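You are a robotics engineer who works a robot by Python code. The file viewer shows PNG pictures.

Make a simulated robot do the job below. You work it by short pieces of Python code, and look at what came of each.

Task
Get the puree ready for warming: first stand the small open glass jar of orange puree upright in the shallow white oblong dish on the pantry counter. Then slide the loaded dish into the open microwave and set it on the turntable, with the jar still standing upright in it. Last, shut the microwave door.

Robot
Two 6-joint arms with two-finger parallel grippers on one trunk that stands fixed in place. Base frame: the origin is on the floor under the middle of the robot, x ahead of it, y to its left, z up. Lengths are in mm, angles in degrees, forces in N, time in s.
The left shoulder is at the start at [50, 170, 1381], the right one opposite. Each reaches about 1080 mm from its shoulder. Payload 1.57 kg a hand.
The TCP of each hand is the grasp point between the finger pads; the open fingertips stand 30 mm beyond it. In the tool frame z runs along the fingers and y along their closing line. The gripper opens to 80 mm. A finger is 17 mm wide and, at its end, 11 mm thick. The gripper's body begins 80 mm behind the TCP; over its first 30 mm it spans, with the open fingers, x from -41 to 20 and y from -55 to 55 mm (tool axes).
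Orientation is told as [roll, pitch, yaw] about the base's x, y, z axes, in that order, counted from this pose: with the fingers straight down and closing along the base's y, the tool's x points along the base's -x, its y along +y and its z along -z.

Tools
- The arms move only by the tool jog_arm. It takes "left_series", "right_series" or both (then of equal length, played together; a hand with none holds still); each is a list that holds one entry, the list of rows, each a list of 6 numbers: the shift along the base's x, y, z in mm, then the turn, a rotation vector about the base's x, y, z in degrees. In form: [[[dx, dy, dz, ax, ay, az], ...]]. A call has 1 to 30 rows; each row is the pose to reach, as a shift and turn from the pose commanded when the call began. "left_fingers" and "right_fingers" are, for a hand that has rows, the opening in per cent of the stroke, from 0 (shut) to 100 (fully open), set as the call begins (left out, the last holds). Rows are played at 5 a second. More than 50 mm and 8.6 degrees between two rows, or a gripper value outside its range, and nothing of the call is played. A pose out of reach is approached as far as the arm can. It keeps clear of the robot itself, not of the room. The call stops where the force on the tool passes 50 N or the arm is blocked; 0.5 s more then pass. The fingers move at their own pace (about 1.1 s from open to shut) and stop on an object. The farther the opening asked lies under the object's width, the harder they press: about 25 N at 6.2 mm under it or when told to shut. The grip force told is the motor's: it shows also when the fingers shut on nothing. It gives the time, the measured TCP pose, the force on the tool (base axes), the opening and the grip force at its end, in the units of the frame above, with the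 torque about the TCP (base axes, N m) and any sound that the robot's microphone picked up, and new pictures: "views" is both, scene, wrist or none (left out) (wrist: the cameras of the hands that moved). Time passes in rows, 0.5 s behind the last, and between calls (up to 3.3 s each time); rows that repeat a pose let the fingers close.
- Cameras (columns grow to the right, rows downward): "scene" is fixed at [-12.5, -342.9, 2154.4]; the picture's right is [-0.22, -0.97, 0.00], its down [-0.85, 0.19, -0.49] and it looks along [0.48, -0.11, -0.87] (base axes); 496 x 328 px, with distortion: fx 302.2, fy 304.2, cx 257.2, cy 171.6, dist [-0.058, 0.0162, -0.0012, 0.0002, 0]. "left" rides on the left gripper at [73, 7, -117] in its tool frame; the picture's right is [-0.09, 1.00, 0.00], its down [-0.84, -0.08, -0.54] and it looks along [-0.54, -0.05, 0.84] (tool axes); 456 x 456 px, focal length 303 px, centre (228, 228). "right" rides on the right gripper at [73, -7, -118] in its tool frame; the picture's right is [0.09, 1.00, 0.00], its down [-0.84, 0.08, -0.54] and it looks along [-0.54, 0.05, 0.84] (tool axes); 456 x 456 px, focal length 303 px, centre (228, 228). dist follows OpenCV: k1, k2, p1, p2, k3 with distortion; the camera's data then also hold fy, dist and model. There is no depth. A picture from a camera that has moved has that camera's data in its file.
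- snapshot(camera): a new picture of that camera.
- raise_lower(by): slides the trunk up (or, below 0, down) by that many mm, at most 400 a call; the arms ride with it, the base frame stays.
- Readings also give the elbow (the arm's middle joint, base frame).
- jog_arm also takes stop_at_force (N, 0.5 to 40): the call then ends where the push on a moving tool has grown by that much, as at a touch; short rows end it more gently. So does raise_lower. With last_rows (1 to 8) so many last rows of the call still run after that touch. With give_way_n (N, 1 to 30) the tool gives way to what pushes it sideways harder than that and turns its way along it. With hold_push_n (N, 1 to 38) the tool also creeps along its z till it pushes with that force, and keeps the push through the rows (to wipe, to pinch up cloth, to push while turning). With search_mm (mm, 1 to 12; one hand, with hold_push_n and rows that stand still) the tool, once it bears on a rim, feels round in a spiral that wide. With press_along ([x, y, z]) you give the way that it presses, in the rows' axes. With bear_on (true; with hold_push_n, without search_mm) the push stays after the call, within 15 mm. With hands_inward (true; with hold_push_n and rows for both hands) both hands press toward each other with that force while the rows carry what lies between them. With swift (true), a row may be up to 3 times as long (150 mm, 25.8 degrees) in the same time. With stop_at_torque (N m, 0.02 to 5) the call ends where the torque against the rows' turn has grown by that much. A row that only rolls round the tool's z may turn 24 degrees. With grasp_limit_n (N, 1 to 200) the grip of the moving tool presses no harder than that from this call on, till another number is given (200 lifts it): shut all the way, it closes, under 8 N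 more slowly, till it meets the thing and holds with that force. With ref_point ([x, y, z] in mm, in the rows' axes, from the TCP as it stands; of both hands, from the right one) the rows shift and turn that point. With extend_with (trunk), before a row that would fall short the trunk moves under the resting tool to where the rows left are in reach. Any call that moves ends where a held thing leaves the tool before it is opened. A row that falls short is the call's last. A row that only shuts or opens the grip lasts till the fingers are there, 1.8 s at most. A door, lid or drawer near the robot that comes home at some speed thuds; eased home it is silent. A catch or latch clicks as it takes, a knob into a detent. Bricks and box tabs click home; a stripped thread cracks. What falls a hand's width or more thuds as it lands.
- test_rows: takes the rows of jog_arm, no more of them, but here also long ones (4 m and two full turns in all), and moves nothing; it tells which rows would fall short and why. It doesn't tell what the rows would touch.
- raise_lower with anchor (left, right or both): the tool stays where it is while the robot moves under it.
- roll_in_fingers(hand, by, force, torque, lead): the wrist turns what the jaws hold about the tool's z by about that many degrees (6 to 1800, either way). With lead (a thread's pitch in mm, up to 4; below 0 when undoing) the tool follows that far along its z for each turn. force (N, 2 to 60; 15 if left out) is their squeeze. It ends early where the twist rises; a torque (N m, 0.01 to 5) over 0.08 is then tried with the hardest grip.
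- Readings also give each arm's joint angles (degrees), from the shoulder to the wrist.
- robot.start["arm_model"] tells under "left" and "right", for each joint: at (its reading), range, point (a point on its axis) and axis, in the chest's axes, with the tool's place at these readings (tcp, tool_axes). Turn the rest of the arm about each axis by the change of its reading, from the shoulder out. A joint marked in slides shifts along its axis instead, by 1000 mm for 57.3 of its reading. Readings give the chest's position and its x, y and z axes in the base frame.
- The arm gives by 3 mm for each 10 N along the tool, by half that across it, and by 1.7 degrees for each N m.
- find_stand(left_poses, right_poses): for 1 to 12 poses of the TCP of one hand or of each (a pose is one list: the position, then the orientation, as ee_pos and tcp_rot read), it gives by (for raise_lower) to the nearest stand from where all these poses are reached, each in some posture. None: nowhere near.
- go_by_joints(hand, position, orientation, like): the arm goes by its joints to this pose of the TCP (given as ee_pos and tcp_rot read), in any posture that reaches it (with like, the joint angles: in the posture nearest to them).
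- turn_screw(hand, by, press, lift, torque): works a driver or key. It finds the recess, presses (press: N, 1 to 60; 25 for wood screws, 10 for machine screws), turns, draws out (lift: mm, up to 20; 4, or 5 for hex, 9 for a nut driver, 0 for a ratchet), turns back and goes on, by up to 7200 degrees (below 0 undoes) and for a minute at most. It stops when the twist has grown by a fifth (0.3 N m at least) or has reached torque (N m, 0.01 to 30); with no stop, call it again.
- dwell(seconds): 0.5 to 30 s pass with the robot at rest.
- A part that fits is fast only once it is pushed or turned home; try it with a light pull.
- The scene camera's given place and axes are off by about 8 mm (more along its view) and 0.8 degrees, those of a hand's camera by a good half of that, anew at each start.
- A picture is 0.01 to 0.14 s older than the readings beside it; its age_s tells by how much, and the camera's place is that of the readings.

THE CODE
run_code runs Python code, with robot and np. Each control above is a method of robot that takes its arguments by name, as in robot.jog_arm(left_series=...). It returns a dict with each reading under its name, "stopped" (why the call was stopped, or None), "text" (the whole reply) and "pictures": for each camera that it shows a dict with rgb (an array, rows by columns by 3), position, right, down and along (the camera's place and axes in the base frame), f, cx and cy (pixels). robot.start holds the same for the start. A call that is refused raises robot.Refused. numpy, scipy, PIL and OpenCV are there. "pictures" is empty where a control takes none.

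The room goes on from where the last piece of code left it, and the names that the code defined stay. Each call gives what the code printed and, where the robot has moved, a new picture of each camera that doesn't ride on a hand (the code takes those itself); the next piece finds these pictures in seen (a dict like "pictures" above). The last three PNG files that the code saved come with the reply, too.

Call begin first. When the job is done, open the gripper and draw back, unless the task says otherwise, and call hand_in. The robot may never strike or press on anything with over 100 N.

Request:
begin()

```text
The code runs in /workdir/runs/start0.
t: 0.0
left_ee_pos: [775.3, -128.8, 1159.7]
left_tcp_rot: [0.1, 0.0, 0.0]
left_ft_force: [0.8, -0.1, -0.6]
left_moment: [0.02, 0.01, 0.01]
left_gripper_width: 80.0
left_grip_force: 0.0
left_joint angles: [-22.3, 0.0, 10.3, 11.8, 0.0, -90.0, 22.3]
left_elbow: [681.6, -91.9, 1381.9]
right_ee_pos: [375.2, -580.6, 1158.4]
right_tcp_rot: [0.0, 0.0, -0.1]
right_ft_force: [0.8, 0.6, 0.7]
right_moment: [-0.02, 0.01, 0.01]
right_gripper_width: 79.8
right_grip_force: 0.0
right_joint angles: [51.5, 0.0, 3.7, 3.3, 0.0, -90.0, -51.5]
right_elbow: [313.8, -501.0, 1379.7]
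trunk travel left (down, up): [-886.0, 84.0]
chest position: [0.5, -1.4, 1379.7]
chest axes: [[1.0, 0.0, -0.0004], [0.0, 1.0, 0.001], [0.0004, -0.001, 1.0]]
at 0 s; pictures: scene
```

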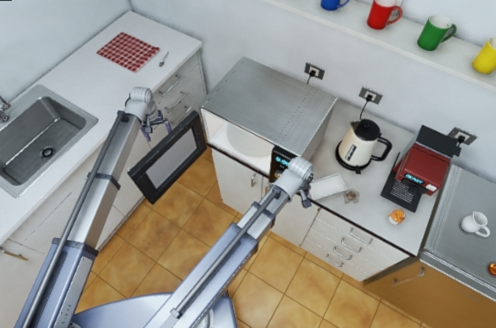

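```python
import json
from PIL import Image
print(robot.start.keys())
print(robot.start['text'] if 'text' in robot.start else '')
print(json.dumps(robot.start['arm_model'], default=str))
def save(p, name, scale=1):
    im = Image.fromarray(np.asarray(p['rgb']).astype(np.uint8))
    if scale!=1: im = im.resize((int(im.width*scale), int(im.height*scale)), Image.LANCZOS)
    im.save(name)
for c in ['scene','left','right']:
    r = robot.snapshot(camera=c)
    p = r['pictures'][c]
    print(c, {k:v for k,v in p.items() if k!='rgb'})
    save(p, c+'.png', 3 if c=='scene' else 2)
```

```text
dict_keys(['stopped', 'text', 't', 'left_ee_pos', 'left_tcp_rot', 'left_ft_force', 'left_moment', 'left_gripper_width', 'left_grip_force', 'left_joint angles', 'left_elbow', 'right_ee_pos', 'right_tcp_rot', 'right_ft_force', 'right_moment', 'right_gripper_width', 'right_grip_force', 'right_joint angles', 'right_elbow', 'trunk travel left (down, up)', 'chest position', 'chest axes', 'pictures', 'arm_model'])
t: 0.0
left_ee_pos: [775.3, -128.8, 1159.7]
left_tcp_rot: [0.1, 0.0, 0.0]
left_ft_force: [0.8, -0.1, -0.6]
left_moment: [0.02, 0.01, 0.01]
left_gripper_width: 80.0
left_grip_force: 0.0
left_joint angles: [-22.3, 0.0, 10.3, 11.8, 0.0, -90.0, 22.3]
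left_elbow: [681.6, -91.9, 1381.9]
right_ee_pos: [375.2, -580.6, 1158.4]
right_tcp_rot: [0.0, 0.0, -0.1]
right_ft_force: [0.8, 0.6, 0.7]
right_moment: [-0.02, 0.01, 0.01]
right_gripper_width: 79.8
right_grip_force: 0.0
right_joint angles: [51.5, 0.0, 3.7, 3.3, 0.0, -90.0, -51.5]
right_elbow: [313.8, -501.0, 1379.7]
trunk travel left (down, up): [-886.0, 84.0]
chest position: [0.5, -1.4, 1379.7]
chest axes: [[1.0, 0.0, -0.0004], [0.0, 1.0, 0.001], [0.0004, -0.001, 1.0]]
{"left": {"at": [-22.34, 0.0, 10.25, 11.78, 0.0, -90.0, 22.34], "range": [[-107.0, 107.0], [0.0, 0.0], [0.0, 14.0], [0.0, 14.0], [-164.0, 164.0], [-115.0, 115.0], [-172.0, 172.0]], "point": [[49.5, 171.2, -109.5], [49.5, 171.4, 0.5], [473.9, -3.1, 0.9], [682.7, -88.9, 1.0], [682.7, -88.9, 1.0], [775.2, -126.9, 1.1], [775.2, -127.0, -63.9]], "axis": [[-0.0004, 0.001, 1.0], [0.0, 0.0, 0.0], [0.9249, -0.3802, 0.0007], [0.9249, -0.3802, 0.0007], [-0.9249, 0.3802, -0.0007], [-0.3802, -0.9249, 0.0007], [-0.0004, 0.0009, 1.0]], "slides": [false, false, true, true, false, false, false], "tcp": [775.3, -127.1, -218.9], "tool_axes": [[-1.0, 0.0, -0.0004], [0.0, 1.0, -0.0009], [0.0004, -0.0009, -1.0]]}, "right": {"at": [51.51, 0.0, 3.67, 3.35, 0.0, -90.0, -51.51], "range": [[-107.0, 107.0], [0.0, 0.0], [0.0, 14.0], [0.0, 14.0], [-164.0, 164.0], [-115.0, 115.0], [-172.0, 172.0]], "point": [[49.5, -168.8, -109.1], [49.5, -168.6, 0.9], [263.6, -437.9, 1.2], [312.5, -499.3, 1.3], [312.5, -499.3, 1.3], [374.7, -577.6, 1.4], [374.7, -577.7, -63.6]], "axis": [[0.0004, -0.001, -1.0], [0.0, 0.0, 0.0], [0.6224, -0.7827, 0.001], [0.6224, -0.7827, 0.001], [0.6224, -0.7827, 0.001], [-0.7827, -0.6224, 0.0004], [0.0003, -0.001, -1.0]], "slides": [false, false, true, true, false, false, false], "tcp": [374.8, -577.8, -218.6], "tool_axes":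 [[-1.0, 0.0, -0.0003], [0.0, 1.0, -0.001], [0.0003, -0.001, -1.0]]}}
scene {'position': array([ -12.5, -342.9, 2154.4]), 'right': array([-0.2223, -0.975 ,  0.    ]), 'down': array([-0.8509,  0.194 , -0.4882]), 'along': array([ 0.4759, -0.1085, -0.8728]), 'f': 302.2, 'cx': 257.2, 'cy': 171.6, 'fy': 304.2, 'dist': array([-0.058 ,  0.0162, -0.0012,  0.0002,  0.    ]), 'model': 'radial', 'age_s': 0.047}
left {'position': array([ 703.1, -122.8, 1277.5]), 'right': array([0.0925, 0.9958, 0.0023]), 'down': array([ 0.8372, -0.0791,  0.5412]), 'along': array([ 0.5391, -0.0481, -0.841 ]), 'f': 302.8, 'cx': 228.0, 'cy': 228.0, 'age_s': 0.05}
right {'position': array([ 302. , -586.6, 1278.5]), 'right': array([-0.0926,  0.9958,  0.001 ]), 'down': array([0.837 , 0.0773, 0.5417]), 'along': array([ 0.5393,  0.051 , -0.8406]), 'f': 302.8, 'cx': 228.0, 'cy': 228.0, 'age_s': 0.017}
at 0 s; pictures: scene.png, left.png, right.png
```

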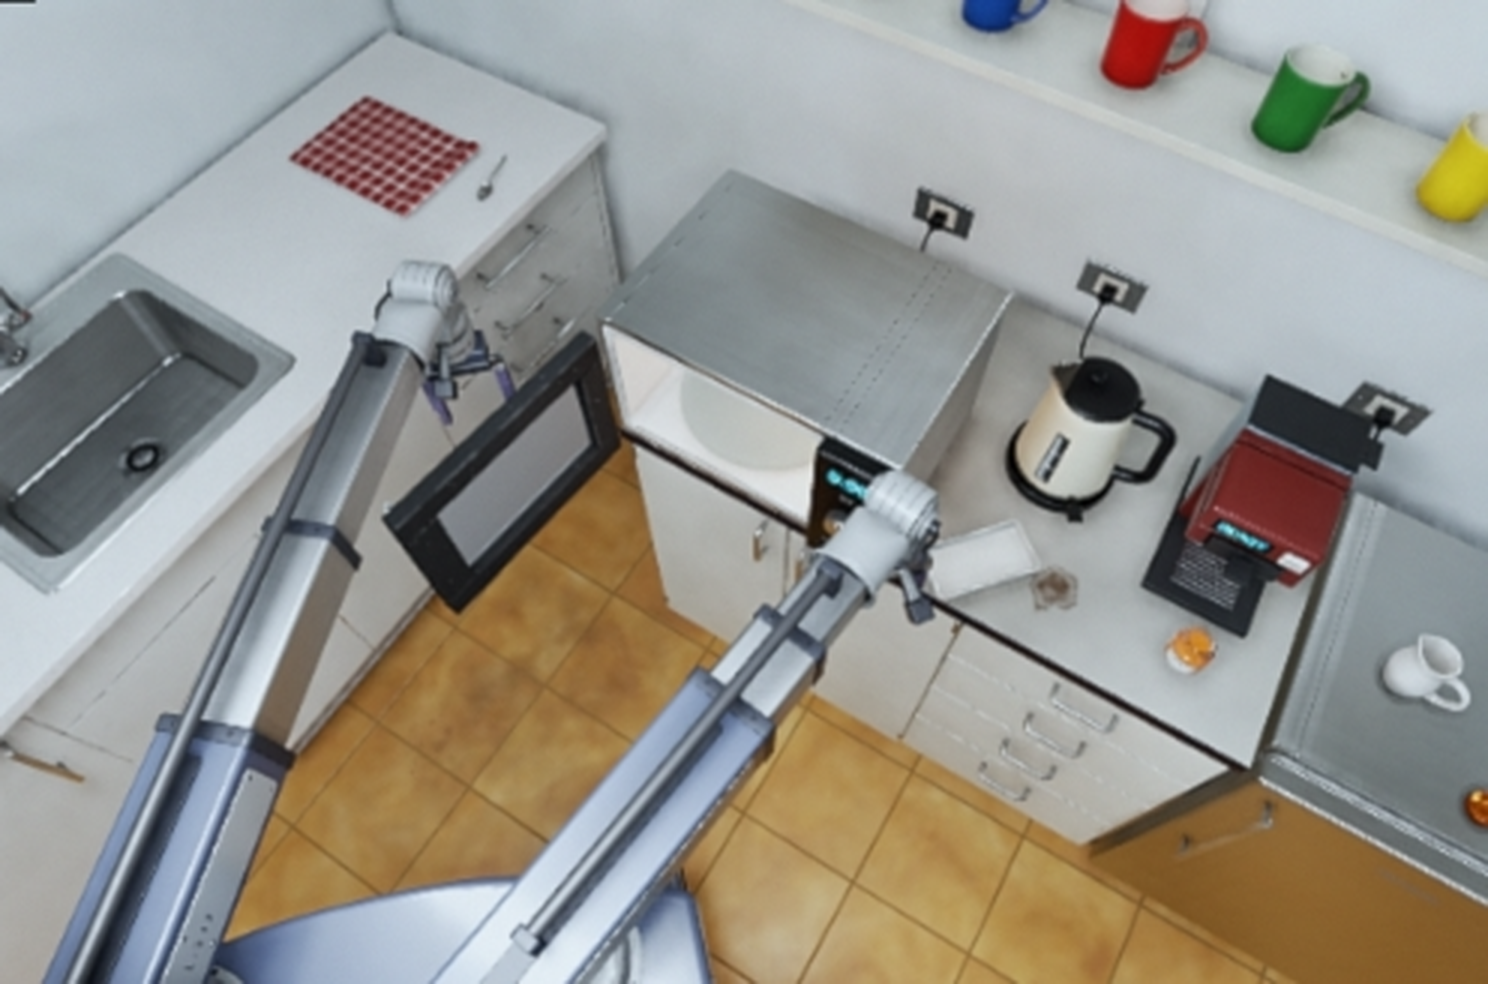

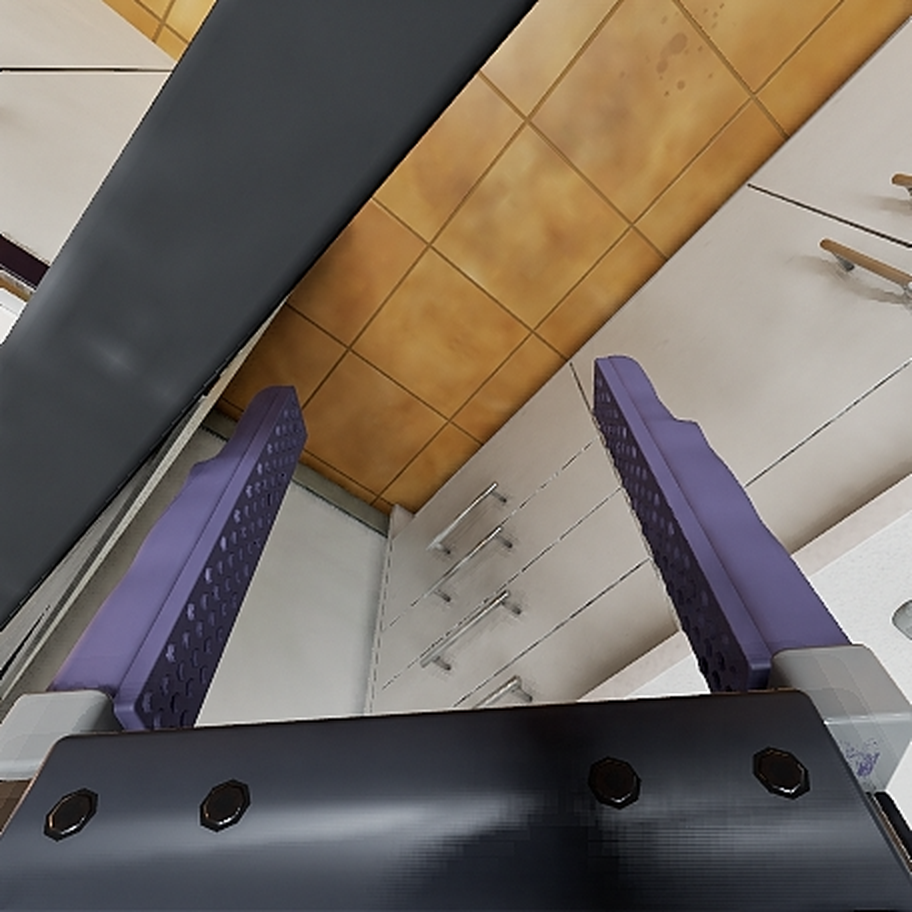

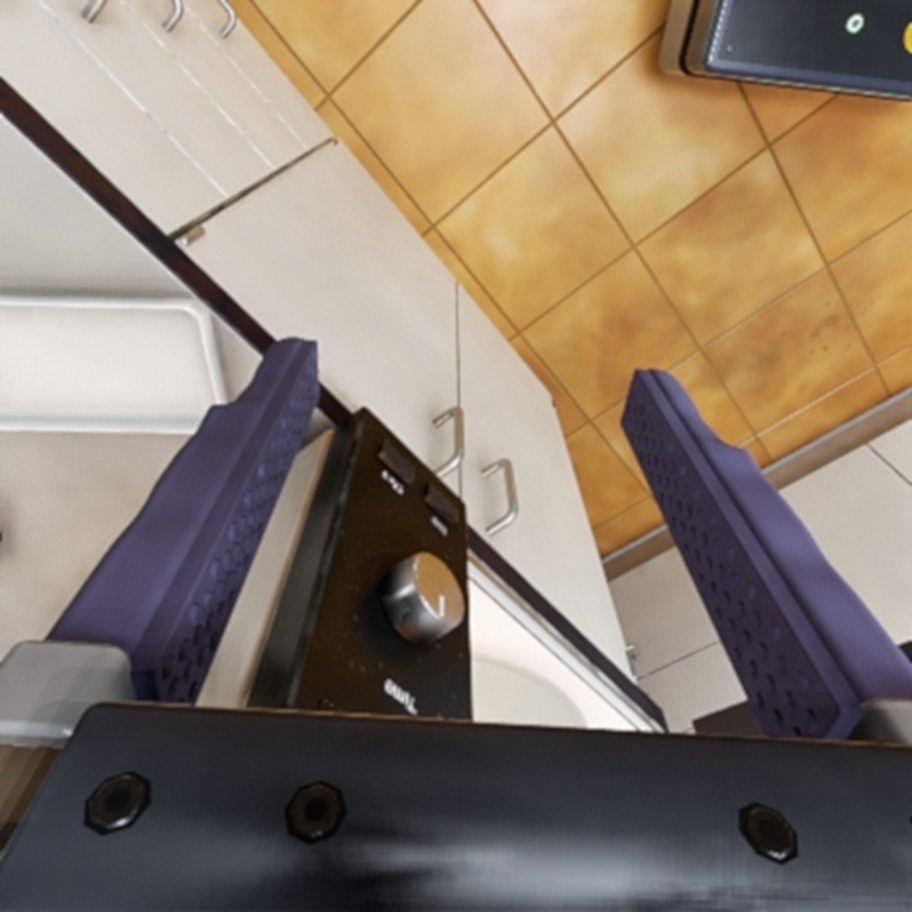

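```python
import cv2
from scipy.spatial.transform import Rotation as Rot
np.set_printoptions(precision=1, suppress=True, linewidth=160)
def ray(p,u,v):
    if 'dist' in p and p['dist'] is not None:
        K=np.array([[p['f'],0,p['cx']],[0,p.get('fy',p['f']),p['cy']],[0,0,1.]])
        xy=cv2.undistortPoints(np.array([[[u,v]]],float),K,np.array(p['dist'],float))[0,0]
    else:
        xy=np.array([(u-p['cx'])/p['f'],(v-p['cy'])/p['f']])
    d=xy[0]*np.array(p['right'])+xy[1]*np.array(p['down'])+np.array(p['along'])
    return np.array(p['position'],float), d/np.linalg.norm(d)
def onz(p,u,v,z):
    o,d=ray(p,u,v); return o+d*(z-o[2])/d[2]
def proj(p,P):
    q=np.array(P,float)-p['position']
    x,y,z=q@p['right'],q@p['down'],q@p['along']
    x/=z;y/=z
    if 'dist' in p:
        k1,k2,p1,p2,k3=p['dist']; r2=x*x+y*y; s=1+k1*r2+k2*r2*r2+k3*r2**3
        x,y=x*s+2*p1*x*y+p2*(r2+2*x*x), y*s+p1*(r2+2*y*y)+2*p2*x*y
    return np.array([p['cx']+p['f']*x,p['cy']+p.get('fy',p['f'])*y])
def tri(*obs):
    A=np.zeros((3,3));b=np.zeros(3);R=[]
    for p,u,v in obs:
        o,d=ray(p,u,v);M=np.eye(3)-np.outer(d,d);A+=M;b+=M@o;R.append((o,M))
    P=np.linalg.solve(A,b)
    return P,[round(float(np.linalg.norm(M@(P-o))),1) for o,M in R]
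S0=robot.snapshot(camera='scene')['pictures']['scene']
L0=robot.snapshot(camera='left')['pictures']['left']
R0=robot.snapshot(camera='right')['pictures']['right']
print('hinge?',tri((S0,957/3,626/3),(R0,192/2,235/2)))
print('handle',tri((S0,760/3,522/3),(R0,495/2,530/2)))
for z in (850,900,950):
    print(z)
    for n,(u,v) in dict(mwFL=(625,432),edge1=(925,597),edgeR=(1250,770),jar=(1188,660),cup=(1053,595),dish=(980,562),kettle=(1062,480),doortipb=(458,610),doorh=(620,440),sinkedge=(605,140),sinkedge2=(0,720)).items():
        print(n,onz(S0,u/3,v/3,z))
    print('edge wrist',onz(R0,0,103/2,z),onz(R0,265/2,355/2,z),onz(R0,660/2,728/2,z))
```

```text
hinge? (array([ 353.8, -662.5, 1096.3]), [4.8, 4.8])
handle (array([ 758.4, -497.2,  722.5]), [0.1, 0.1])
850
mwFL [ 915.2 -292.8  850. ]
edge1 [ 501.6 -707.5  850. ]
edgeR [  133.3 -1087.5   850. ]
jar [  309.6 -1070.7   850. ]
cup [ 459.  -906.5  850. ]
dish [ 540.  -812.4  850. ]
kettle [ 654.6 -999.6  850. ]
doortipb [642.1  12.6 850. ]
doorh [ 900.7 -281.9  850. ]
sinkedge [1680.6 -358.2  850. ]
sinkedge2 [612.1 713.8 850. ]
edge wrist [ 346.9 -862.1  850. ] [ 499.4 -713.6  850. ] [ 936.6 -284.3  850. ]
900
mwFL [ 879.7 -294.7  900. ]
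edge1 [ 481.9 -693.6  900. ]
edgeR [  127.7 -1059.    900. ]
jar [  297.2 -1042.8   900. ]
cup [ 441.  -884.9  900. ]
dish [ 518.8 -794.4  900. ]
kettle [ 629.  -974.4  900. ]
doortipb [617.  -1. 900.]
doorh [ 865.7 -284.3  900. ]
sinkedge [1615.7 -357.6  900. ]
sinkedge2 [588.2 673.3 900. ]
edge wrist [ 341.6 -829.9  900. ] [ 476.3 -698.8  900. ] [ 862.5 -319.6  900. ]
950
mwFL [ 844.1 -296.6  950. ]
edge1 [ 462.2 -679.6  950. ]
edgeR [  122.1 -1030.4   950. ]
jar [  284.9 -1014.9   950. ]
cup [ 422.9 -863.3  950. ]
dish [ 497.6 -776.4  950. ]
kettle [ 603.4 -949.2  950. ]
doortipb [591.9 -14.7 950. ]
doorh [ 830.7 -286.6  950. ]
sinkedge [1550.8 -357.   950. ]
sinkedge2 [564.2 632.8 950. ]
edge wrist [ 336.4 -797.8  950. ] [ 453.3 -683.9  950. ] [ 788.5 -354.8  950. ]
at 0 s; pictures: none, as the robot has not moved
```

```python
R_base=np.diag([-1.,1.,-1.])
def Rtool(rpy): return Rot.from_euler('xyz',rpy,degrees=True).as_matrix()@R_base
def rpy_of(R): return Rot.from_matrix(R@R_base.T).as_euler('xyz',degrees=True)
ST={}
def upd(r,show=True):
    for k,v in r.items():
        if k not in('pictures','text'): ST[k]=v
    if show: 
        print('stopped:',r.get('stopped'))
        print(r['text'])
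    return r
def state():
    return upd(robot.dwell(seconds=0.5),False)
r=upd(robot.raise_lower(by=80))
for z in (1100,1130,1160): print(z,onz(S0,603/3,320/3,z),onz(S0,905/3,470/3,z),onz(S0,388/3,515/3,z),onz(S0,590/3,335/3,z))
print(robot.test_rows(left_series=[[[-400,500,0,0,0,50]]],right_series=[[[50,-200,0,0,0,0]]])['text'])
```

```text
stopped: None
t: 1.6
left_ee_pos: [776.3, -130.0, 1239.6]
left_tcp_rot: [0.1, 0.1, 0.0]
left_ft_force: [0.6, 0.5, -0.4]
left_moment: [-0.01, 0.02, -0.01]
left_gripper_width: 80.0
left_grip_force: 0.1
left_joint angles: [-22.4, 0.0, 10.3, 11.8, 0.0, -90.0, 22.4]
left_elbow: [681.1, -90.6, 1461.9]
right_ee_pos: [375.5, -579.6, 1240.4]
right_tcp_rot: [0.0, 0.1, -0.1]
right_ft_force: [-0.5, -0.1, 0.3]
right_moment: [-0.02, -0.01, -0.01]
right_gripper_width: 79.8
right_grip_force: 0.1
right_joint angles: [51.5, 0.0, 3.7, 3.4, 0.0, -90.1, -51.5]
right_elbow: [313.1, -500.2, 1461.1]
trunk travel left (down, up): [-966.0, 4.0]
chest position: [0.9, -0.4, 1459.7]
chest axes: [[1.0, 0.0, -0.0005], [0.0, 1.0, 0.0011], [0.0005, -0.0011, 1.0]]
1100 [ 947.9 -298.9 1100. ] [ 589.9 -667.9 1100. ] [ 676.6   29.6 1100. ] [ 923.2 -276.  1100. ]
1130 [ 920.6 -300.2 1130. ] [ 572.8 -658.7 1130. ] [ 657.   19. 1130.] [ 896.6 -277.9 1130. ]
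1160 [ 893.2 -301.4 1160. ] [ 555.6 -649.4 1160. ] [ 637.4    8.4 1160. ] [ 869.9 -279.8 1160. ]
left hand would fall short: row 1 (row 1: joint 2, 3 at its end (1 is at the shoulder); short by 96.0 mm and 8.0 degrees; no clear posture reaches the last pose from here; with extend_with the robot looks for a place from which the rows are in reach)
at 2 s; pictures: scene
```

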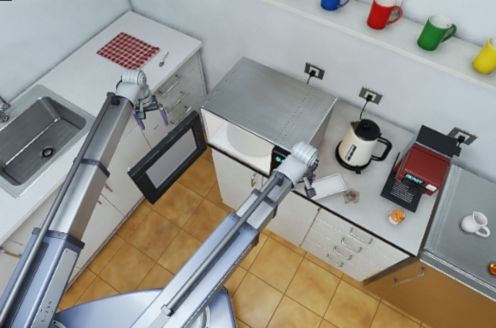

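```python
def pose(h): return np.array(ST[h+'_ee_pos'],float), Rtool(ST[h+'_tcp_rot'])
def rows_to(h,P,R=None,step=30,astep=5,n=None,start=None):
    p0,R0_=pose(h) if start is None else start
    dp=np.array(P,float)-p0
    rv=np.zeros(3) if R is None else Rot.from_matrix(R@R0_.T).as_rotvec(degrees=True)
    if n is None: n=int(max(1,np.ceil(np.linalg.norm(dp)/step),np.ceil(np.linalg.norm(rv)/astep)))
    return [[float(x) for x in np.r_[dp*i/n,rv*i/n]] for i in range(1,n+1)]
def brief(r,h):
    print('t',r['t'],'stopped',r['stopped'],'| pos',r[h+'_ee_pos'],'rot',r[h+'_tcp_rot'],'F',r[h+'_ft_force'],'M',r[h+'_moment'],'w',r[h+'_gripper_width'],'g',r[h+'_grip_force'],'q',r[h+'_joint angles'],'chest',r['chest position'][2])
    known=('t:','left_','right_','trunk travel','chest ')
    for l in r['text'].splitlines():
        if not l.startswith(known): print('   >>',l)
def move(h,P,R=None,step=30,astep=5,fingers=None,**kw):
    rows=rows_to(h,P,R,step,astep)
    if len(rows)>30:
        rows=rows_to(h,P,R,n=30)
    a={h+'_series':[rows]}
    if fingers is not None: a[h+'_fingers']=fingers
    r=upd(robot.jog_arm(**a,**kw),False); brief(r,h); return r
def snap(c,name=None,scale=2):
    p=robot.snapshot(camera=c)['pictures'][c]
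    if name: save(p,name,scale)
    return p
def ad(P): return np.array([(P[0]+P[1])/2**.5,(P[0]-P[1])/2**.5,P[2]])
def xy(a,d,z): return np.array([(a+d)/2**.5,(a-d)/2**.5,z])
r=move('left',[360,490,1240],Rtool([0,0,45]),step=35)
r=move('right',[400,-730,1240],Rtool([0,0,-45]))
R1=snap('right','r1.png')
```

```text
t 6.4 stopped None | pos [359.5, 490.2, 1241.0] rot [-0.1, -0.2, 45.0] F [0.0, 0.6, -0.4] M [0.0, -0.02, -0.01] w 80.0 g 0.1 q [46.1, 0.0, 0.7, 1.9, 0.2, -89.8, -1.1] chest 1460.3
   >> left joints allow a turn about the tool's z of: [170.0, -170.0]
t 8.8 stopped None | pos [401.4, -729.2, 1240.2] rot [-0.3, 0.0, -45.0] F [-0.5, 0.7, 0.3] M [-0.01, 0.02, 0.03] w 79.8 g 0.0 q [57.8, 0.0, 7.6, 7.3, -0.2, -89.9, -12.8] chest 1460.3
   >> right joints allow a turn about the tool's z of: [180.0, -160.0]
at 9 s; pictures: scene, r1.png
```

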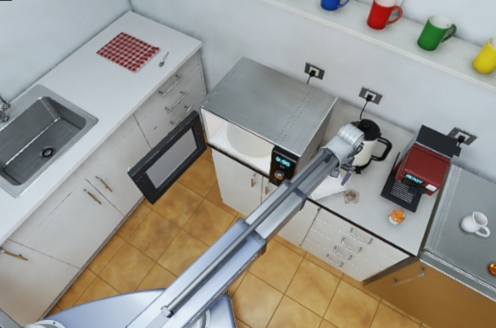

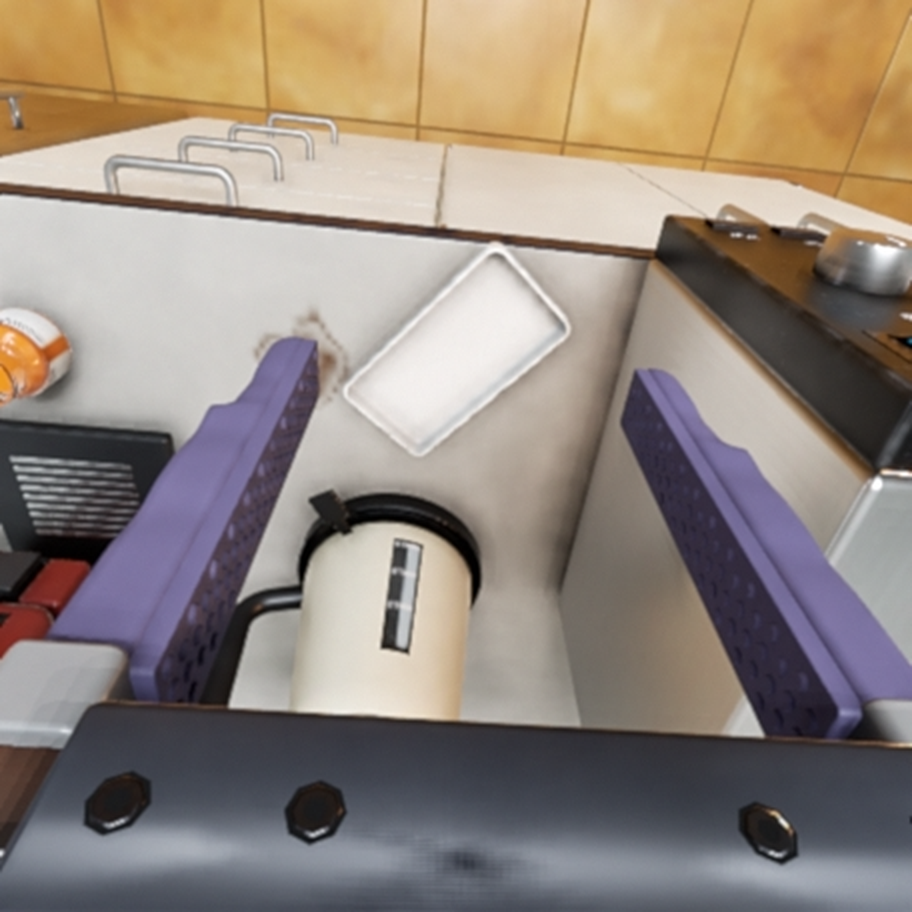

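```python
def crop(p,u0,v0,u1,v1,name,s=6,grid=True):
    from PIL import ImageDraw
    im=Image.fromarray(np.asarray(p['rgb']).astype(np.uint8)).crop((u0,v0,u1,v1)).resize(((u1-u0)*s,(v1-v0)*s),Image.BICUBIC)
    if grid:
        d=ImageDraw.Draw(im)
        for u in range((u0//10+1)*10,u1,10):
            d.line([((u-u0+.5)*s,0),((u-u0+.5)*s,6)],fill=(255,0,0)); 
            if u%20==0: d.text(((u-u0+.5)*s-8,8),str(u),fill=(255,0,0))
        for v in range((v0//10+1)*10,v1,10):
            d.line([(0,(v-v0+.5)*s),(6,(v-v0+.5)*s)],fill=(255,0,0)); 
            if v%20==0: d.text((8,(v-v0+.5)*s-5),str(v),fill=(255,0,0))
    if name: im.save(name)
    return im
for z in (860,875,890):
    C=[onz(R1,u/2,v/2,z) for u,v in [(497,241),(573,327),(419,458),(341,391)]]
    print(z,C,[round(np.linalg.norm(C[i]-C[(i+1)%4]),1) for i in range(4)])
r=move('right',[270,-900,1240],Rtool([0,0,-45]))
R2=snap('right','r2.png')
r=move('right',[480,-800,1240],Rtool([0,0,-45]))
R3=snap('right','r3.png')
```

```text
860 [array([ 455.4, -733.4,  860. ]), array([ 553.8, -726.7,  860. ]), array([ 569.9, -917.8,  860. ]), array([ 469.8, -924.4,  860. ])] [np.float64(98.6), np.float64(191.8), np.float64(100.4), np.float64(191.5)]
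875 [array([ 452.1, -731.9,  875. ]), array([ 547.5, -725.4,  875. ]), array([ 563.2, -910.7,  875. ]), array([ 466. , -917.1,  875. ])] [np.float64(95.6), np.float64(186.0), np.float64(97.3), np.float64(185.7)]
890 [array([ 448.8, -730.3,  890. ]), array([ 541.2, -724.1,  890. ]), array([ 556.4, -903.6,  890. ]), array([ 462.3, -909.8,  890. ])] [np.float64(92.6), np.float64(180.2), np.float64(94.3), np.float64(180.0)]
t 11.0 stopped None | pos [269.5, -901.6, 1241.5] rot [0.3, 0.2, -44.7] F [-0.7, -0.6, -0.1] M [-0.02, 0.01, -0.01] w 79.8 g 0.0 q [73.3, 0.0, 10.6, 10.3, 0.2, -90.2, -28.5] chest 1460.3
   >> right joints allow a turn about the tool's z of: [0.0, 0.0]
t 13.2 stopped None | pos [480.4, -800.1, 1241.0] rot [-0.3, 0.0, -45.2] F [-0.7, -0.5, 0.2] M [0.0, -0.03, -0.01] w 79.8 g 0.0 q [55.5, 0.0, 10.5, 10.2, -0.3, -89.8, -10.2] chest 1460.7
   >> right joints allow a turn about the tool's z of: [0.0, 0.0]
at 13 s; pictures: scene, r2.png, r3.png
```

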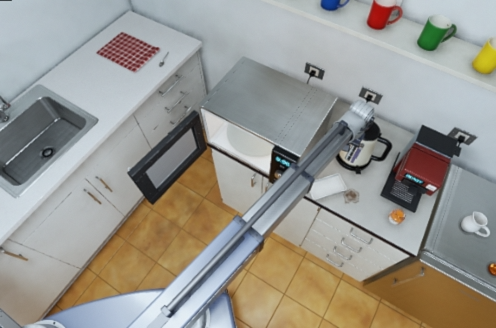

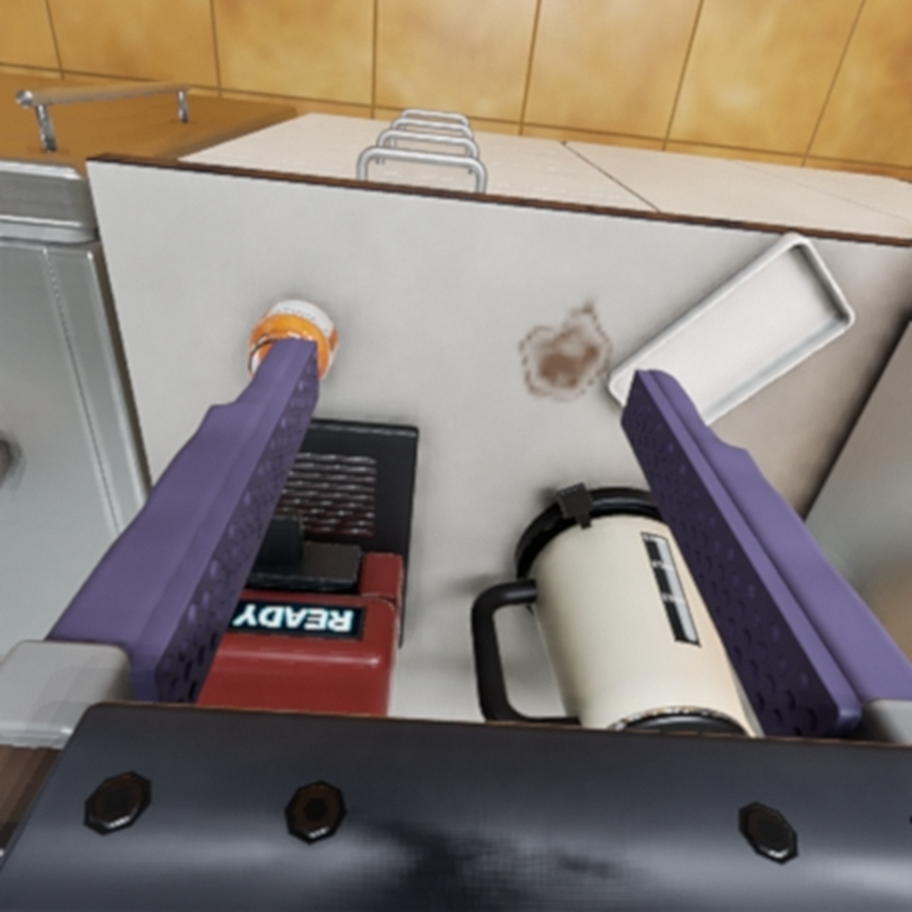

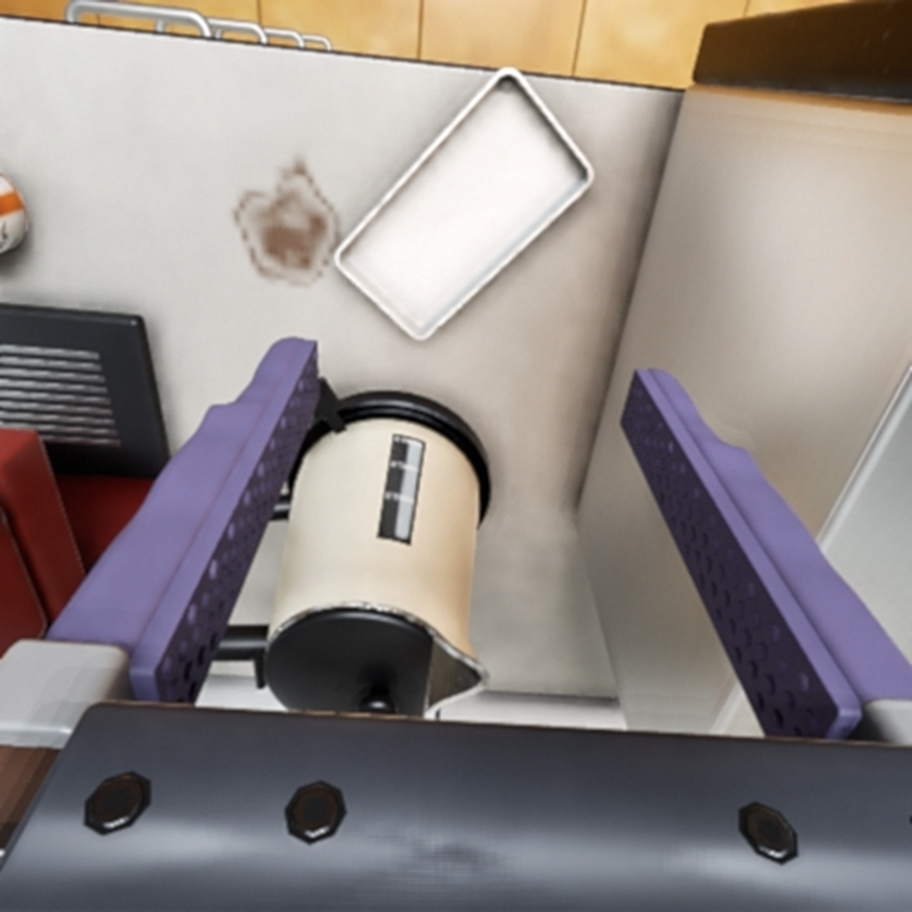

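```python
h=lambda p,u,v:(p,u/2-.25,v/2-.25)
print('c1',tri(h(R1,496,245),h(R2,797,237),h(R3,510,72)))
print('c2',tri(h(R1,569,327),h(R2,852,318),h(R3,591,178)))
print('c3',tri(h(R1,419,454),h(R3,421,336)))
print('c4',tri(h(R1,346,391),h(R2,612,381),h(R3,338,260)))
print('stain tip',tri(h(R1,313,316),h(R2,590,306),h(R3,299,162)))
print('drip corner',tri(h(R1,170,434),h(R2,417,428),h(R3,141,317)))
crop(R3,150,20,310,180,'a.png',6)
crop(R2,100,130,200,210,'b.png',8)
crop(seen['scene'],290,150,420,240,'c.png',8)
```

```text
c1 (array([ 447.2, -731. ,  907.6]), [1.0, 0.4, 0.7])
c2 (array([ 529.9, -724.8,  912.1]), [0.5, 1.3, 1.7])
c3 (array([ 539. , -886.7,  920.3]), [0.1, 0.1])
c4 (array([ 458.1, -894.5,  914.4]), [0.3, 2.0, 1.6])
stain tip (array([ 397.7, -872.8,  904. ]), [1.2, 0.5, 1.0])
drip corner (array([  392. , -1045.9,   907.2]), [0.5, 0.1, 0.7])
at 13 s; pictures: a.png, b.png, c.png
```

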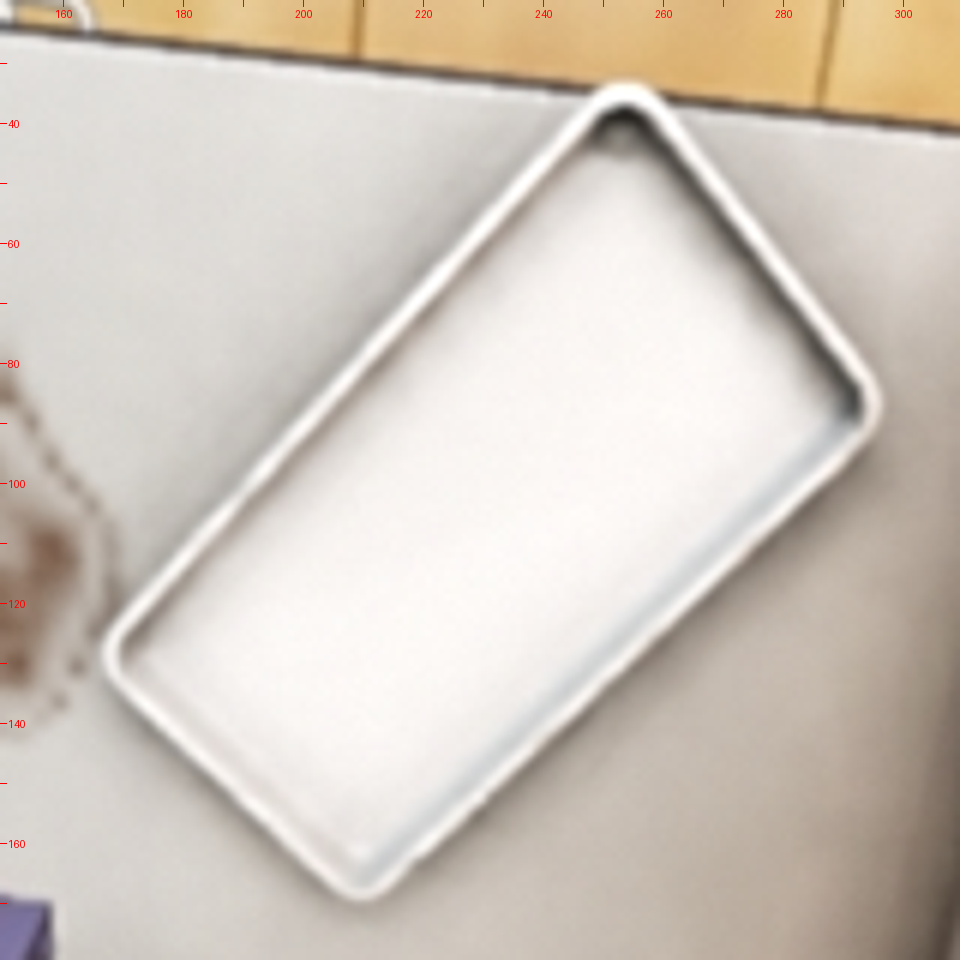

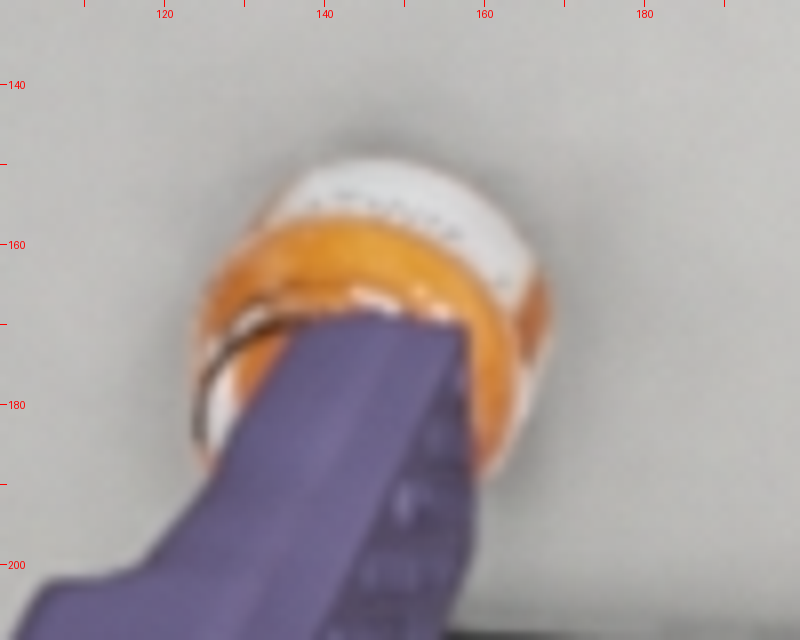

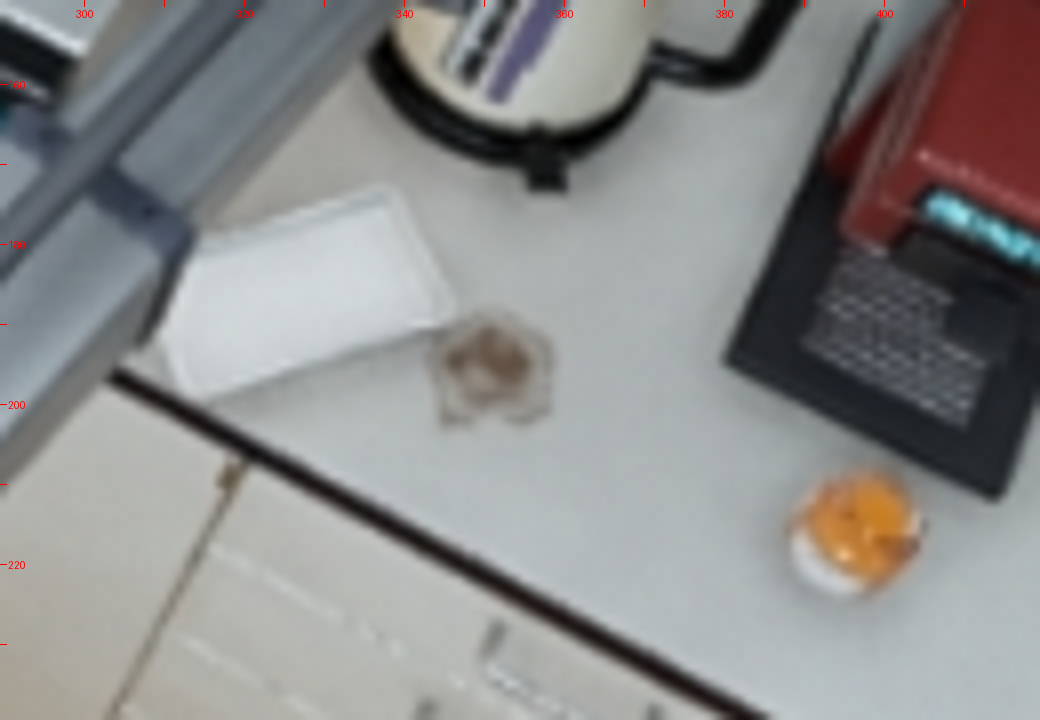

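```python
AM=robot.start['arm_model']
def fk(h,q,chest=None):
    m=AM[h]; T=np.eye(4)
    for i in range(7):
        dq=q[i]-m['at'][i]; ax=np.array(m['axis'][i]); pt=np.array(m['point'][i]); A=np.eye(4)
        if np.linalg.norm(ax)<.5: continue
        if m['slides'][i]: A[:3,3]=ax*dq*1000/57.3
        else:
            Rm=Rot.from_rotvec(ax/np.linalg.norm(ax)*dq,degrees=True).as_matrix(); A[:3,:3]=Rm; A[:3,3]=pt-Rm@pt
        T=T@A
    p=T[:3,:3]@np.array(m['tcp'])+T[:3,3]; Rm=T[:3,:3]@np.array(m['tool_axes']).T
    return p+np.array(ST['chest position'] if chest is None else chest),Rm
print(fk('right',ST['right_joint angles']),pose('right'))
def ik(h,P,R):
    S=np.array([50,-169.5 if h=='right' else 170.5]); W=np.array(P)-220*R[:,2]
    v=W[:2]-S; r=np.linalg.norm(v); th=np.arctan2(v[1],v[0])
    o=np.array([np.cos(th),np.sin(th),0]); rt=np.array([np.sin(th),-np.cos(th),0])
    B=np.c_[[0,0,-1],-rt,o]   # tool axes at q5=q6=q7=0
    M=B.T@R
    a,b,c=Rot.from_matrix(M).as_euler('ZYZ',degrees=True)
    w=lambda x:(x+180)%360-180
    sols=[(w(a),-b,w(c)),(w(a+180),b,w(c+180))]
    if h=='left': sols=[(-s[0],s[1],-s[2]) for s in sols]
    return dict(q1=round(float(np.degrees(th)*(-1 if h=='right' else 1)),1),r=round(float(r)),chest=round(float(W[2])),wr=[tuple(round(float(x),1) for x in s) for s in sols])
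print(ik('right',*pose('right')),ST['right_joint angles'])
print(ik('left',*pose('left')),ST['left_joint angles'])
def Rdir(az,down,roll=0):
    # tool z: heading az, 'down' degrees under the horizontal; roll 0: camera underneath/behind, 180: camera on top
    return Rot.from_euler('z',az,degrees=True).as_matrix()@Rot.from_euler('y',down-90,degrees=True).as_matrix()@R_base@Rot.from_euler('z',roll,degrees=True).as_matrix()
r=move('right',[235,-930,1240],Rtool([0,0,-60]))
r=upd(robot.raise_lower(by=-130),False);brief(r,'right')
R4=snap('right','r4.png')
```

```text
(array([ 480.5, -797.8, 1242.4]), array([[-0.7,  0.7, -0. ],
       [ 0.7,  0.7, -0. ],
       [-0. , -0. , -1. ]])) (array([ 480.4, -800.1, 1241. ]), array([[-0.7,  0.7, -0. ],
       [ 0.7,  0.7, -0. ],
       [ 0. , -0. , -1. ]]))
{'q1': 55.6, 'r': 763, 'chest': 1461, 'wr': [(-0.3, -89.9, -10.4), (179.7, 89.9, 169.6)]} [55.5, 0.0, 10.5, 10.2, -0.3, -89.8, -10.2]
{'q1': 45.9, 'r': 444, 'chest': 1461, 'wr': [(-0.0, -90.0, -0.8), (180.0, 90.0, 179.2)]} [46.1, 0.0, 0.7, 2.0, 0.0, -89.9, -1.0]
t 15.3 stopped None | pos [316.5, -885.7, 1240.4] rot [0.3, -0.3, -55.2] F [0.7, -0.3, -0.6] M [0.0, 0.04, 0.0] w 79.8 g 0.0 q [69.7, 0.0, 10.5, 10.3, 0.4, -89.8, -14.5] chest 1460.7
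   >> right hand out of reach, approached as far as the arm can: row 7 (row 7: the arm can't take that pose from this posture; short by 10.0 mm and 0.0 degrees)
   >> right joints allow a turn about the tool's z of: [180.0, -150.0]
t 17.4 stopped None | pos [315.6, -885.3, 1110.2] rot [0.3, -0.3, -55.2] F [0.2, -0.2, -0.1] M [0.0, -0.03, 0.01] w 79.8 g 0.0 q [69.7, 0.0, 10.5, 10.2, 0.4, -89.8, -14.5] chest 1330.1
at 17 s; pictures: scene, r4.png
```

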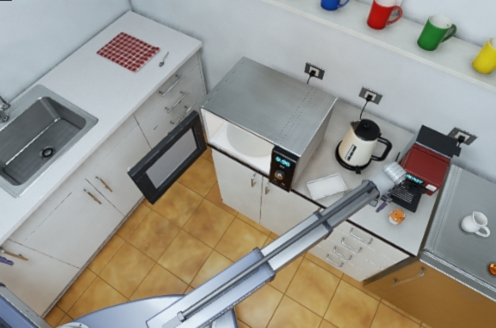

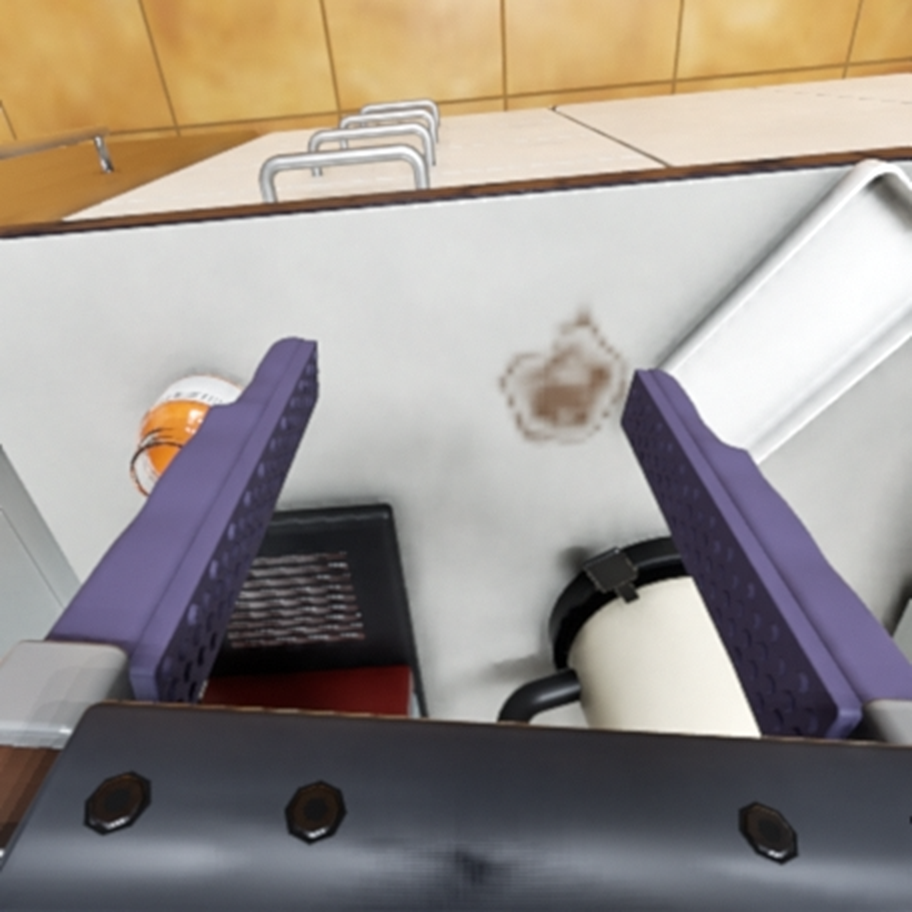

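```python
def test(h,P,R=None,n=1,start=None):
    return robot.test_rows(**{h+'_series':[rows_to(h,P,R,n=n,start=start)]})['text']
p,Rr=pose('right')
o=np.array([np.cos(np.radians(-69.7)),np.sin(np.radians(-69.7)),0])
for dr in (20,50,100,120,140):
    print(dr,test('right',p+o*dr,None,n=4))
print(test('right',[235,-930,1110],Rtool([0,0,-60]),n=4))
print(test('right',p+[0,0,-30],None,n=4))
print(test('right',p+[0,0,-100],None,n=4))
for dn in (75,60,45,30):
    P=[290,-1030,940];Rm=Rdir(-74,dn)
    print(dn,ik('right',P,Rm),robot.find_stand(right_poses=[list(P)+[float(x) for x in rpy_of(Rm)]])['text'])
```

```text
20 every row is in reach
50 every row is in reach
100 every row is in reach
120 right hand would fall short: row 4 (row 4: joint 2, 3 at its end (1 is at the shoulder); short by 10.0 mm and 0.0 degrees; no clear posture reaches the last pose from here; with extend_with the robot looks for a place from which the rows are in reach)
140 right hand would fall short: row 4 (row 4: joint 2, 3 at its end (1 is at the shoulder); short by 29.0 mm and 0.0 degrees; no clear posture reaches the last pose from here; with extend_with the robot looks for a place from which the rows are in reach)
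every row is in reach
right hand would fall short: row 1, 2, 3, 4 (row 1: the arm can't take that pose from this posture; short by 7.0 mm and 0.0 degrees; no clear posture reaches the last pose from here; with extend_with the robot looks for a place from which the rows are in reach)
right hand would fall short: row 1, 2, 3, 4 (row 1: the arm can't take that pose from this posture; short by 25.0 mm and 0.0 degrees; the last pose is in reach with the trunk moved by -100.0 mm; with extend_with the robot looks for a place from which the rows are in reach)
75 {'q1': 74.4, 'r': 836, 'chest': 1153, 'wr': [(0.1, -75.0, -0.5), (-179.9, 75.0, 179.5)]} by: None
60 {'q1': 74.5, 'r': 783, 'chest': 1131, 'wr': [(0.3, -60.0, -0.5), (-179.7, 60.0, 179.5)]} by: -200.0
45 {'q1': 74.5, 'r': 738, 'chest': 1096, 'wr': [(0.5, -45.0, -0.7), (-179.5, 45.0, 179.3)]} by: None
30 {'q1': 74.5, 'r': 703, 'chest': 1050, 'wr': [(0.9, -30.0, -1.1), (-179.1, 30.0, 178.9)]} by: None
at 17 s; pictures: scene
```

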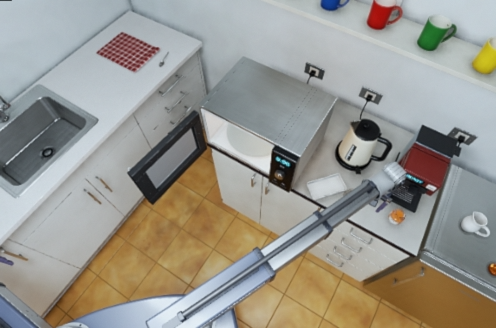

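```python
from scipy.spatial.transform import Slerp
def rows_T(h,Pxy,R=None,step=30,astep=5,ease=False,n=None):
    p0,Ra=pose(h)
    if R is None: R=Ra
    rv=Rot.from_matrix(R@Ra.T).as_rotvec(degrees=True)
    dp=np.array(Pxy[:2],float)-p0[:2]
    if n is None:
        n=int(max(1,np.ceil(np.linalg.norm(dp)/step),np.ceil(np.linalg.norm(rv)/astep)))
        if ease: n=int(np.ceil(n*1.5))+1
    n=min(n,30)
    rows=[]
    for i in range(1,n+1):
        s=i/n
        if ease: s=(1-np.cos(np.pi*s))/2
        Ri=Rot.from_rotvec(rv*s,degrees=True).as_matrix()@Ra
        rows.append([float(x) for x in np.r_[dp*s,220*(Ri[2,2]-Ra[2,2]),rv*s]])
    return rows
class Short(Exception): pass
def mv(h,Pxy,R=None,step=30,astep=5,fingers=None,ease=False,n=None,strict=True,**kw):
    rows=rows_T(h,Pxy,R,step,astep,ease,n)
    t=robot.test_rows(**{h+'_series':[rows]})['text']
    if 'every row is in reach' not in t: raise Short(t)
    a={h+'_series':[rows]}
    if fingers is not None: a[h+'_fingers']=fingers
    r=upd(robot.jog_arm(**a,**kw),False); brief(r,h)
    if strict and (r['stopped'] or 'out of reach' in r['text']): raise Short(r['stopped'])
    return r
def lift(by,h='right',strict=True,**kw):
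    r=upd(robot.raise_lower(by=float(by),**kw),False);brief(r,h)
    if strict and r['stopped']: raise Short(r['stopped'])
    return r
r=mv('right',[250,-880],Rdir(-74,50))
r=lift(-150)
R5=snap('right','r5.png')
```

```text
t 19.6 stopped None | pos [250.2, -880.6, 1161.5] rot [-0.4, -40.0, -73.5] F [0.2, 0.1, 0.3] M [0.02, -0.03, -0.01] w 79.8 g 0.1 q [74.2, 0.0, 5.7, 5.5, 0.0, -50.0, -0.6] chest 1330.0
   >> right joints allow a turn about the tool's z of: [170.0, -170.0]
t 21.8 stopped None | pos [251.0, -879.0, 1011.1] rot [-0.5, -40.0, -73.4] F [0.7, 0.5, 0.1] M [0.02, 0.0, 0.0] w 79.8 g 0.2 q [74.1, 0.0, 5.7, 5.5, 0.0, -50.1, -0.5] chest 1180.1
at 22 s; pictures: scene, r5.png
```

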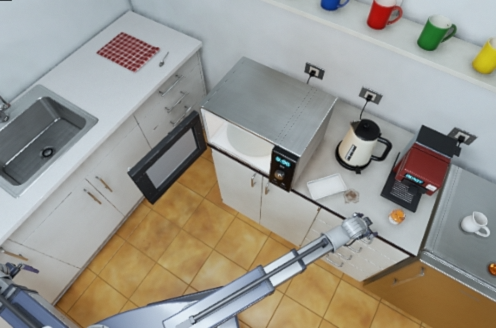

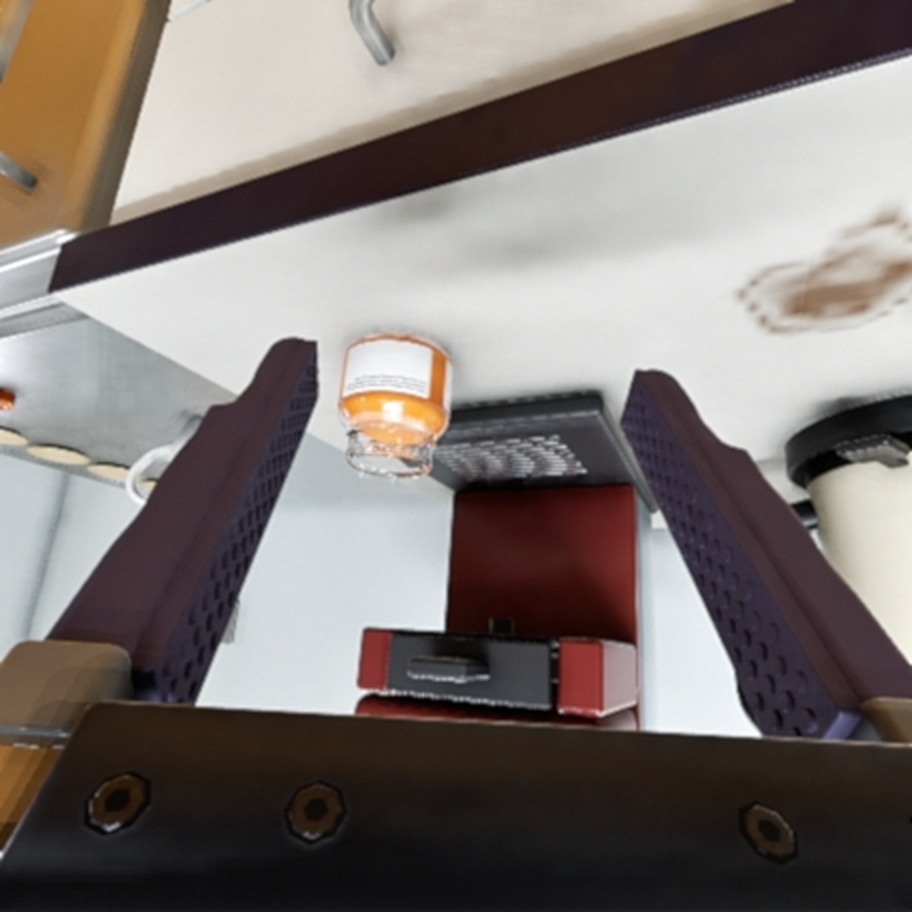

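```python
crop(R5,160,155,240,250,'a.png',9)
for p,pts in ((R1,[(0,196),(640,259)]),(R2,[(90,162),(900,247)]),(R3,[(0,20),(680,91)]),(R4,[(0,238),(850,165)]),(R5,[(52,290),(900,58)])):
    print([ad(onz(p,u/2,v/2,900)) for u,v in pts])
P,e=tri(h(R2,90,162),h(R5,52,290));print('counter corner',P,ad(P),e)
P,e=tri(h(R1,313,316),h(R2,590,306),h(R3,299,162),h(R4,585,316),h(R5,893,212));print('stain',P,e)
P,e=tri(h(R1,667,216),h(R3,707,27),h(R0,362,409));print('mw door-panel bottom corner',P,ad(P),e)
P,e=tri(h(R1,654,258),h(R3,693,84));print('mw body bottom corner',P,ad(P),e)
P,e=tri(h(R1,876,473),h(S0,905/1.5,470/1.5));print('mw top corner',P,ad(P),e)
crop(seen['scene'],120,50,350,220,'c.png',5)
```

```text
[array([-553.1,  833.9,  900. ]), array([-92.5, 834.4, 900. ])]
[array([-696.9,  832.6,  900. ]), array([-116.8,  834.6,  900. ])]
[array([-516.3,  834.4,  900. ]), array([-88.7, 834.7, 900. ])]
[array([-636.6,  832.5,  900. ]), array([-204.4,  835.2,  900. ])]
[array([-686.2,  830.4,  900. ]), array([-341.2,  834.7,  900. ])]
counter corner [   95.7 -1085.    893.6] [-699.6  834.8  893.6] [1.7, 1.7]
stain [ 398.6 -872.   903.4] [1.4, 1.5, 1.7, 1.9, 2.8]
mw door-panel bottom corner [ 502.7 -629.5  919. ] [-89.7 800.6 919. ] [1.9, 1.4, 2.8]
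mw body bottom corner [ 526.4 -647.6  909.9] [-85.7 830.1 909.9] [0.5, 0.5]
mw top corner [ 550.3 -644.6 1167. ] [ -66.7  844.9 1167. ] [2.8, 2.8]
at 22 s; pictures: a.png, c.png
```

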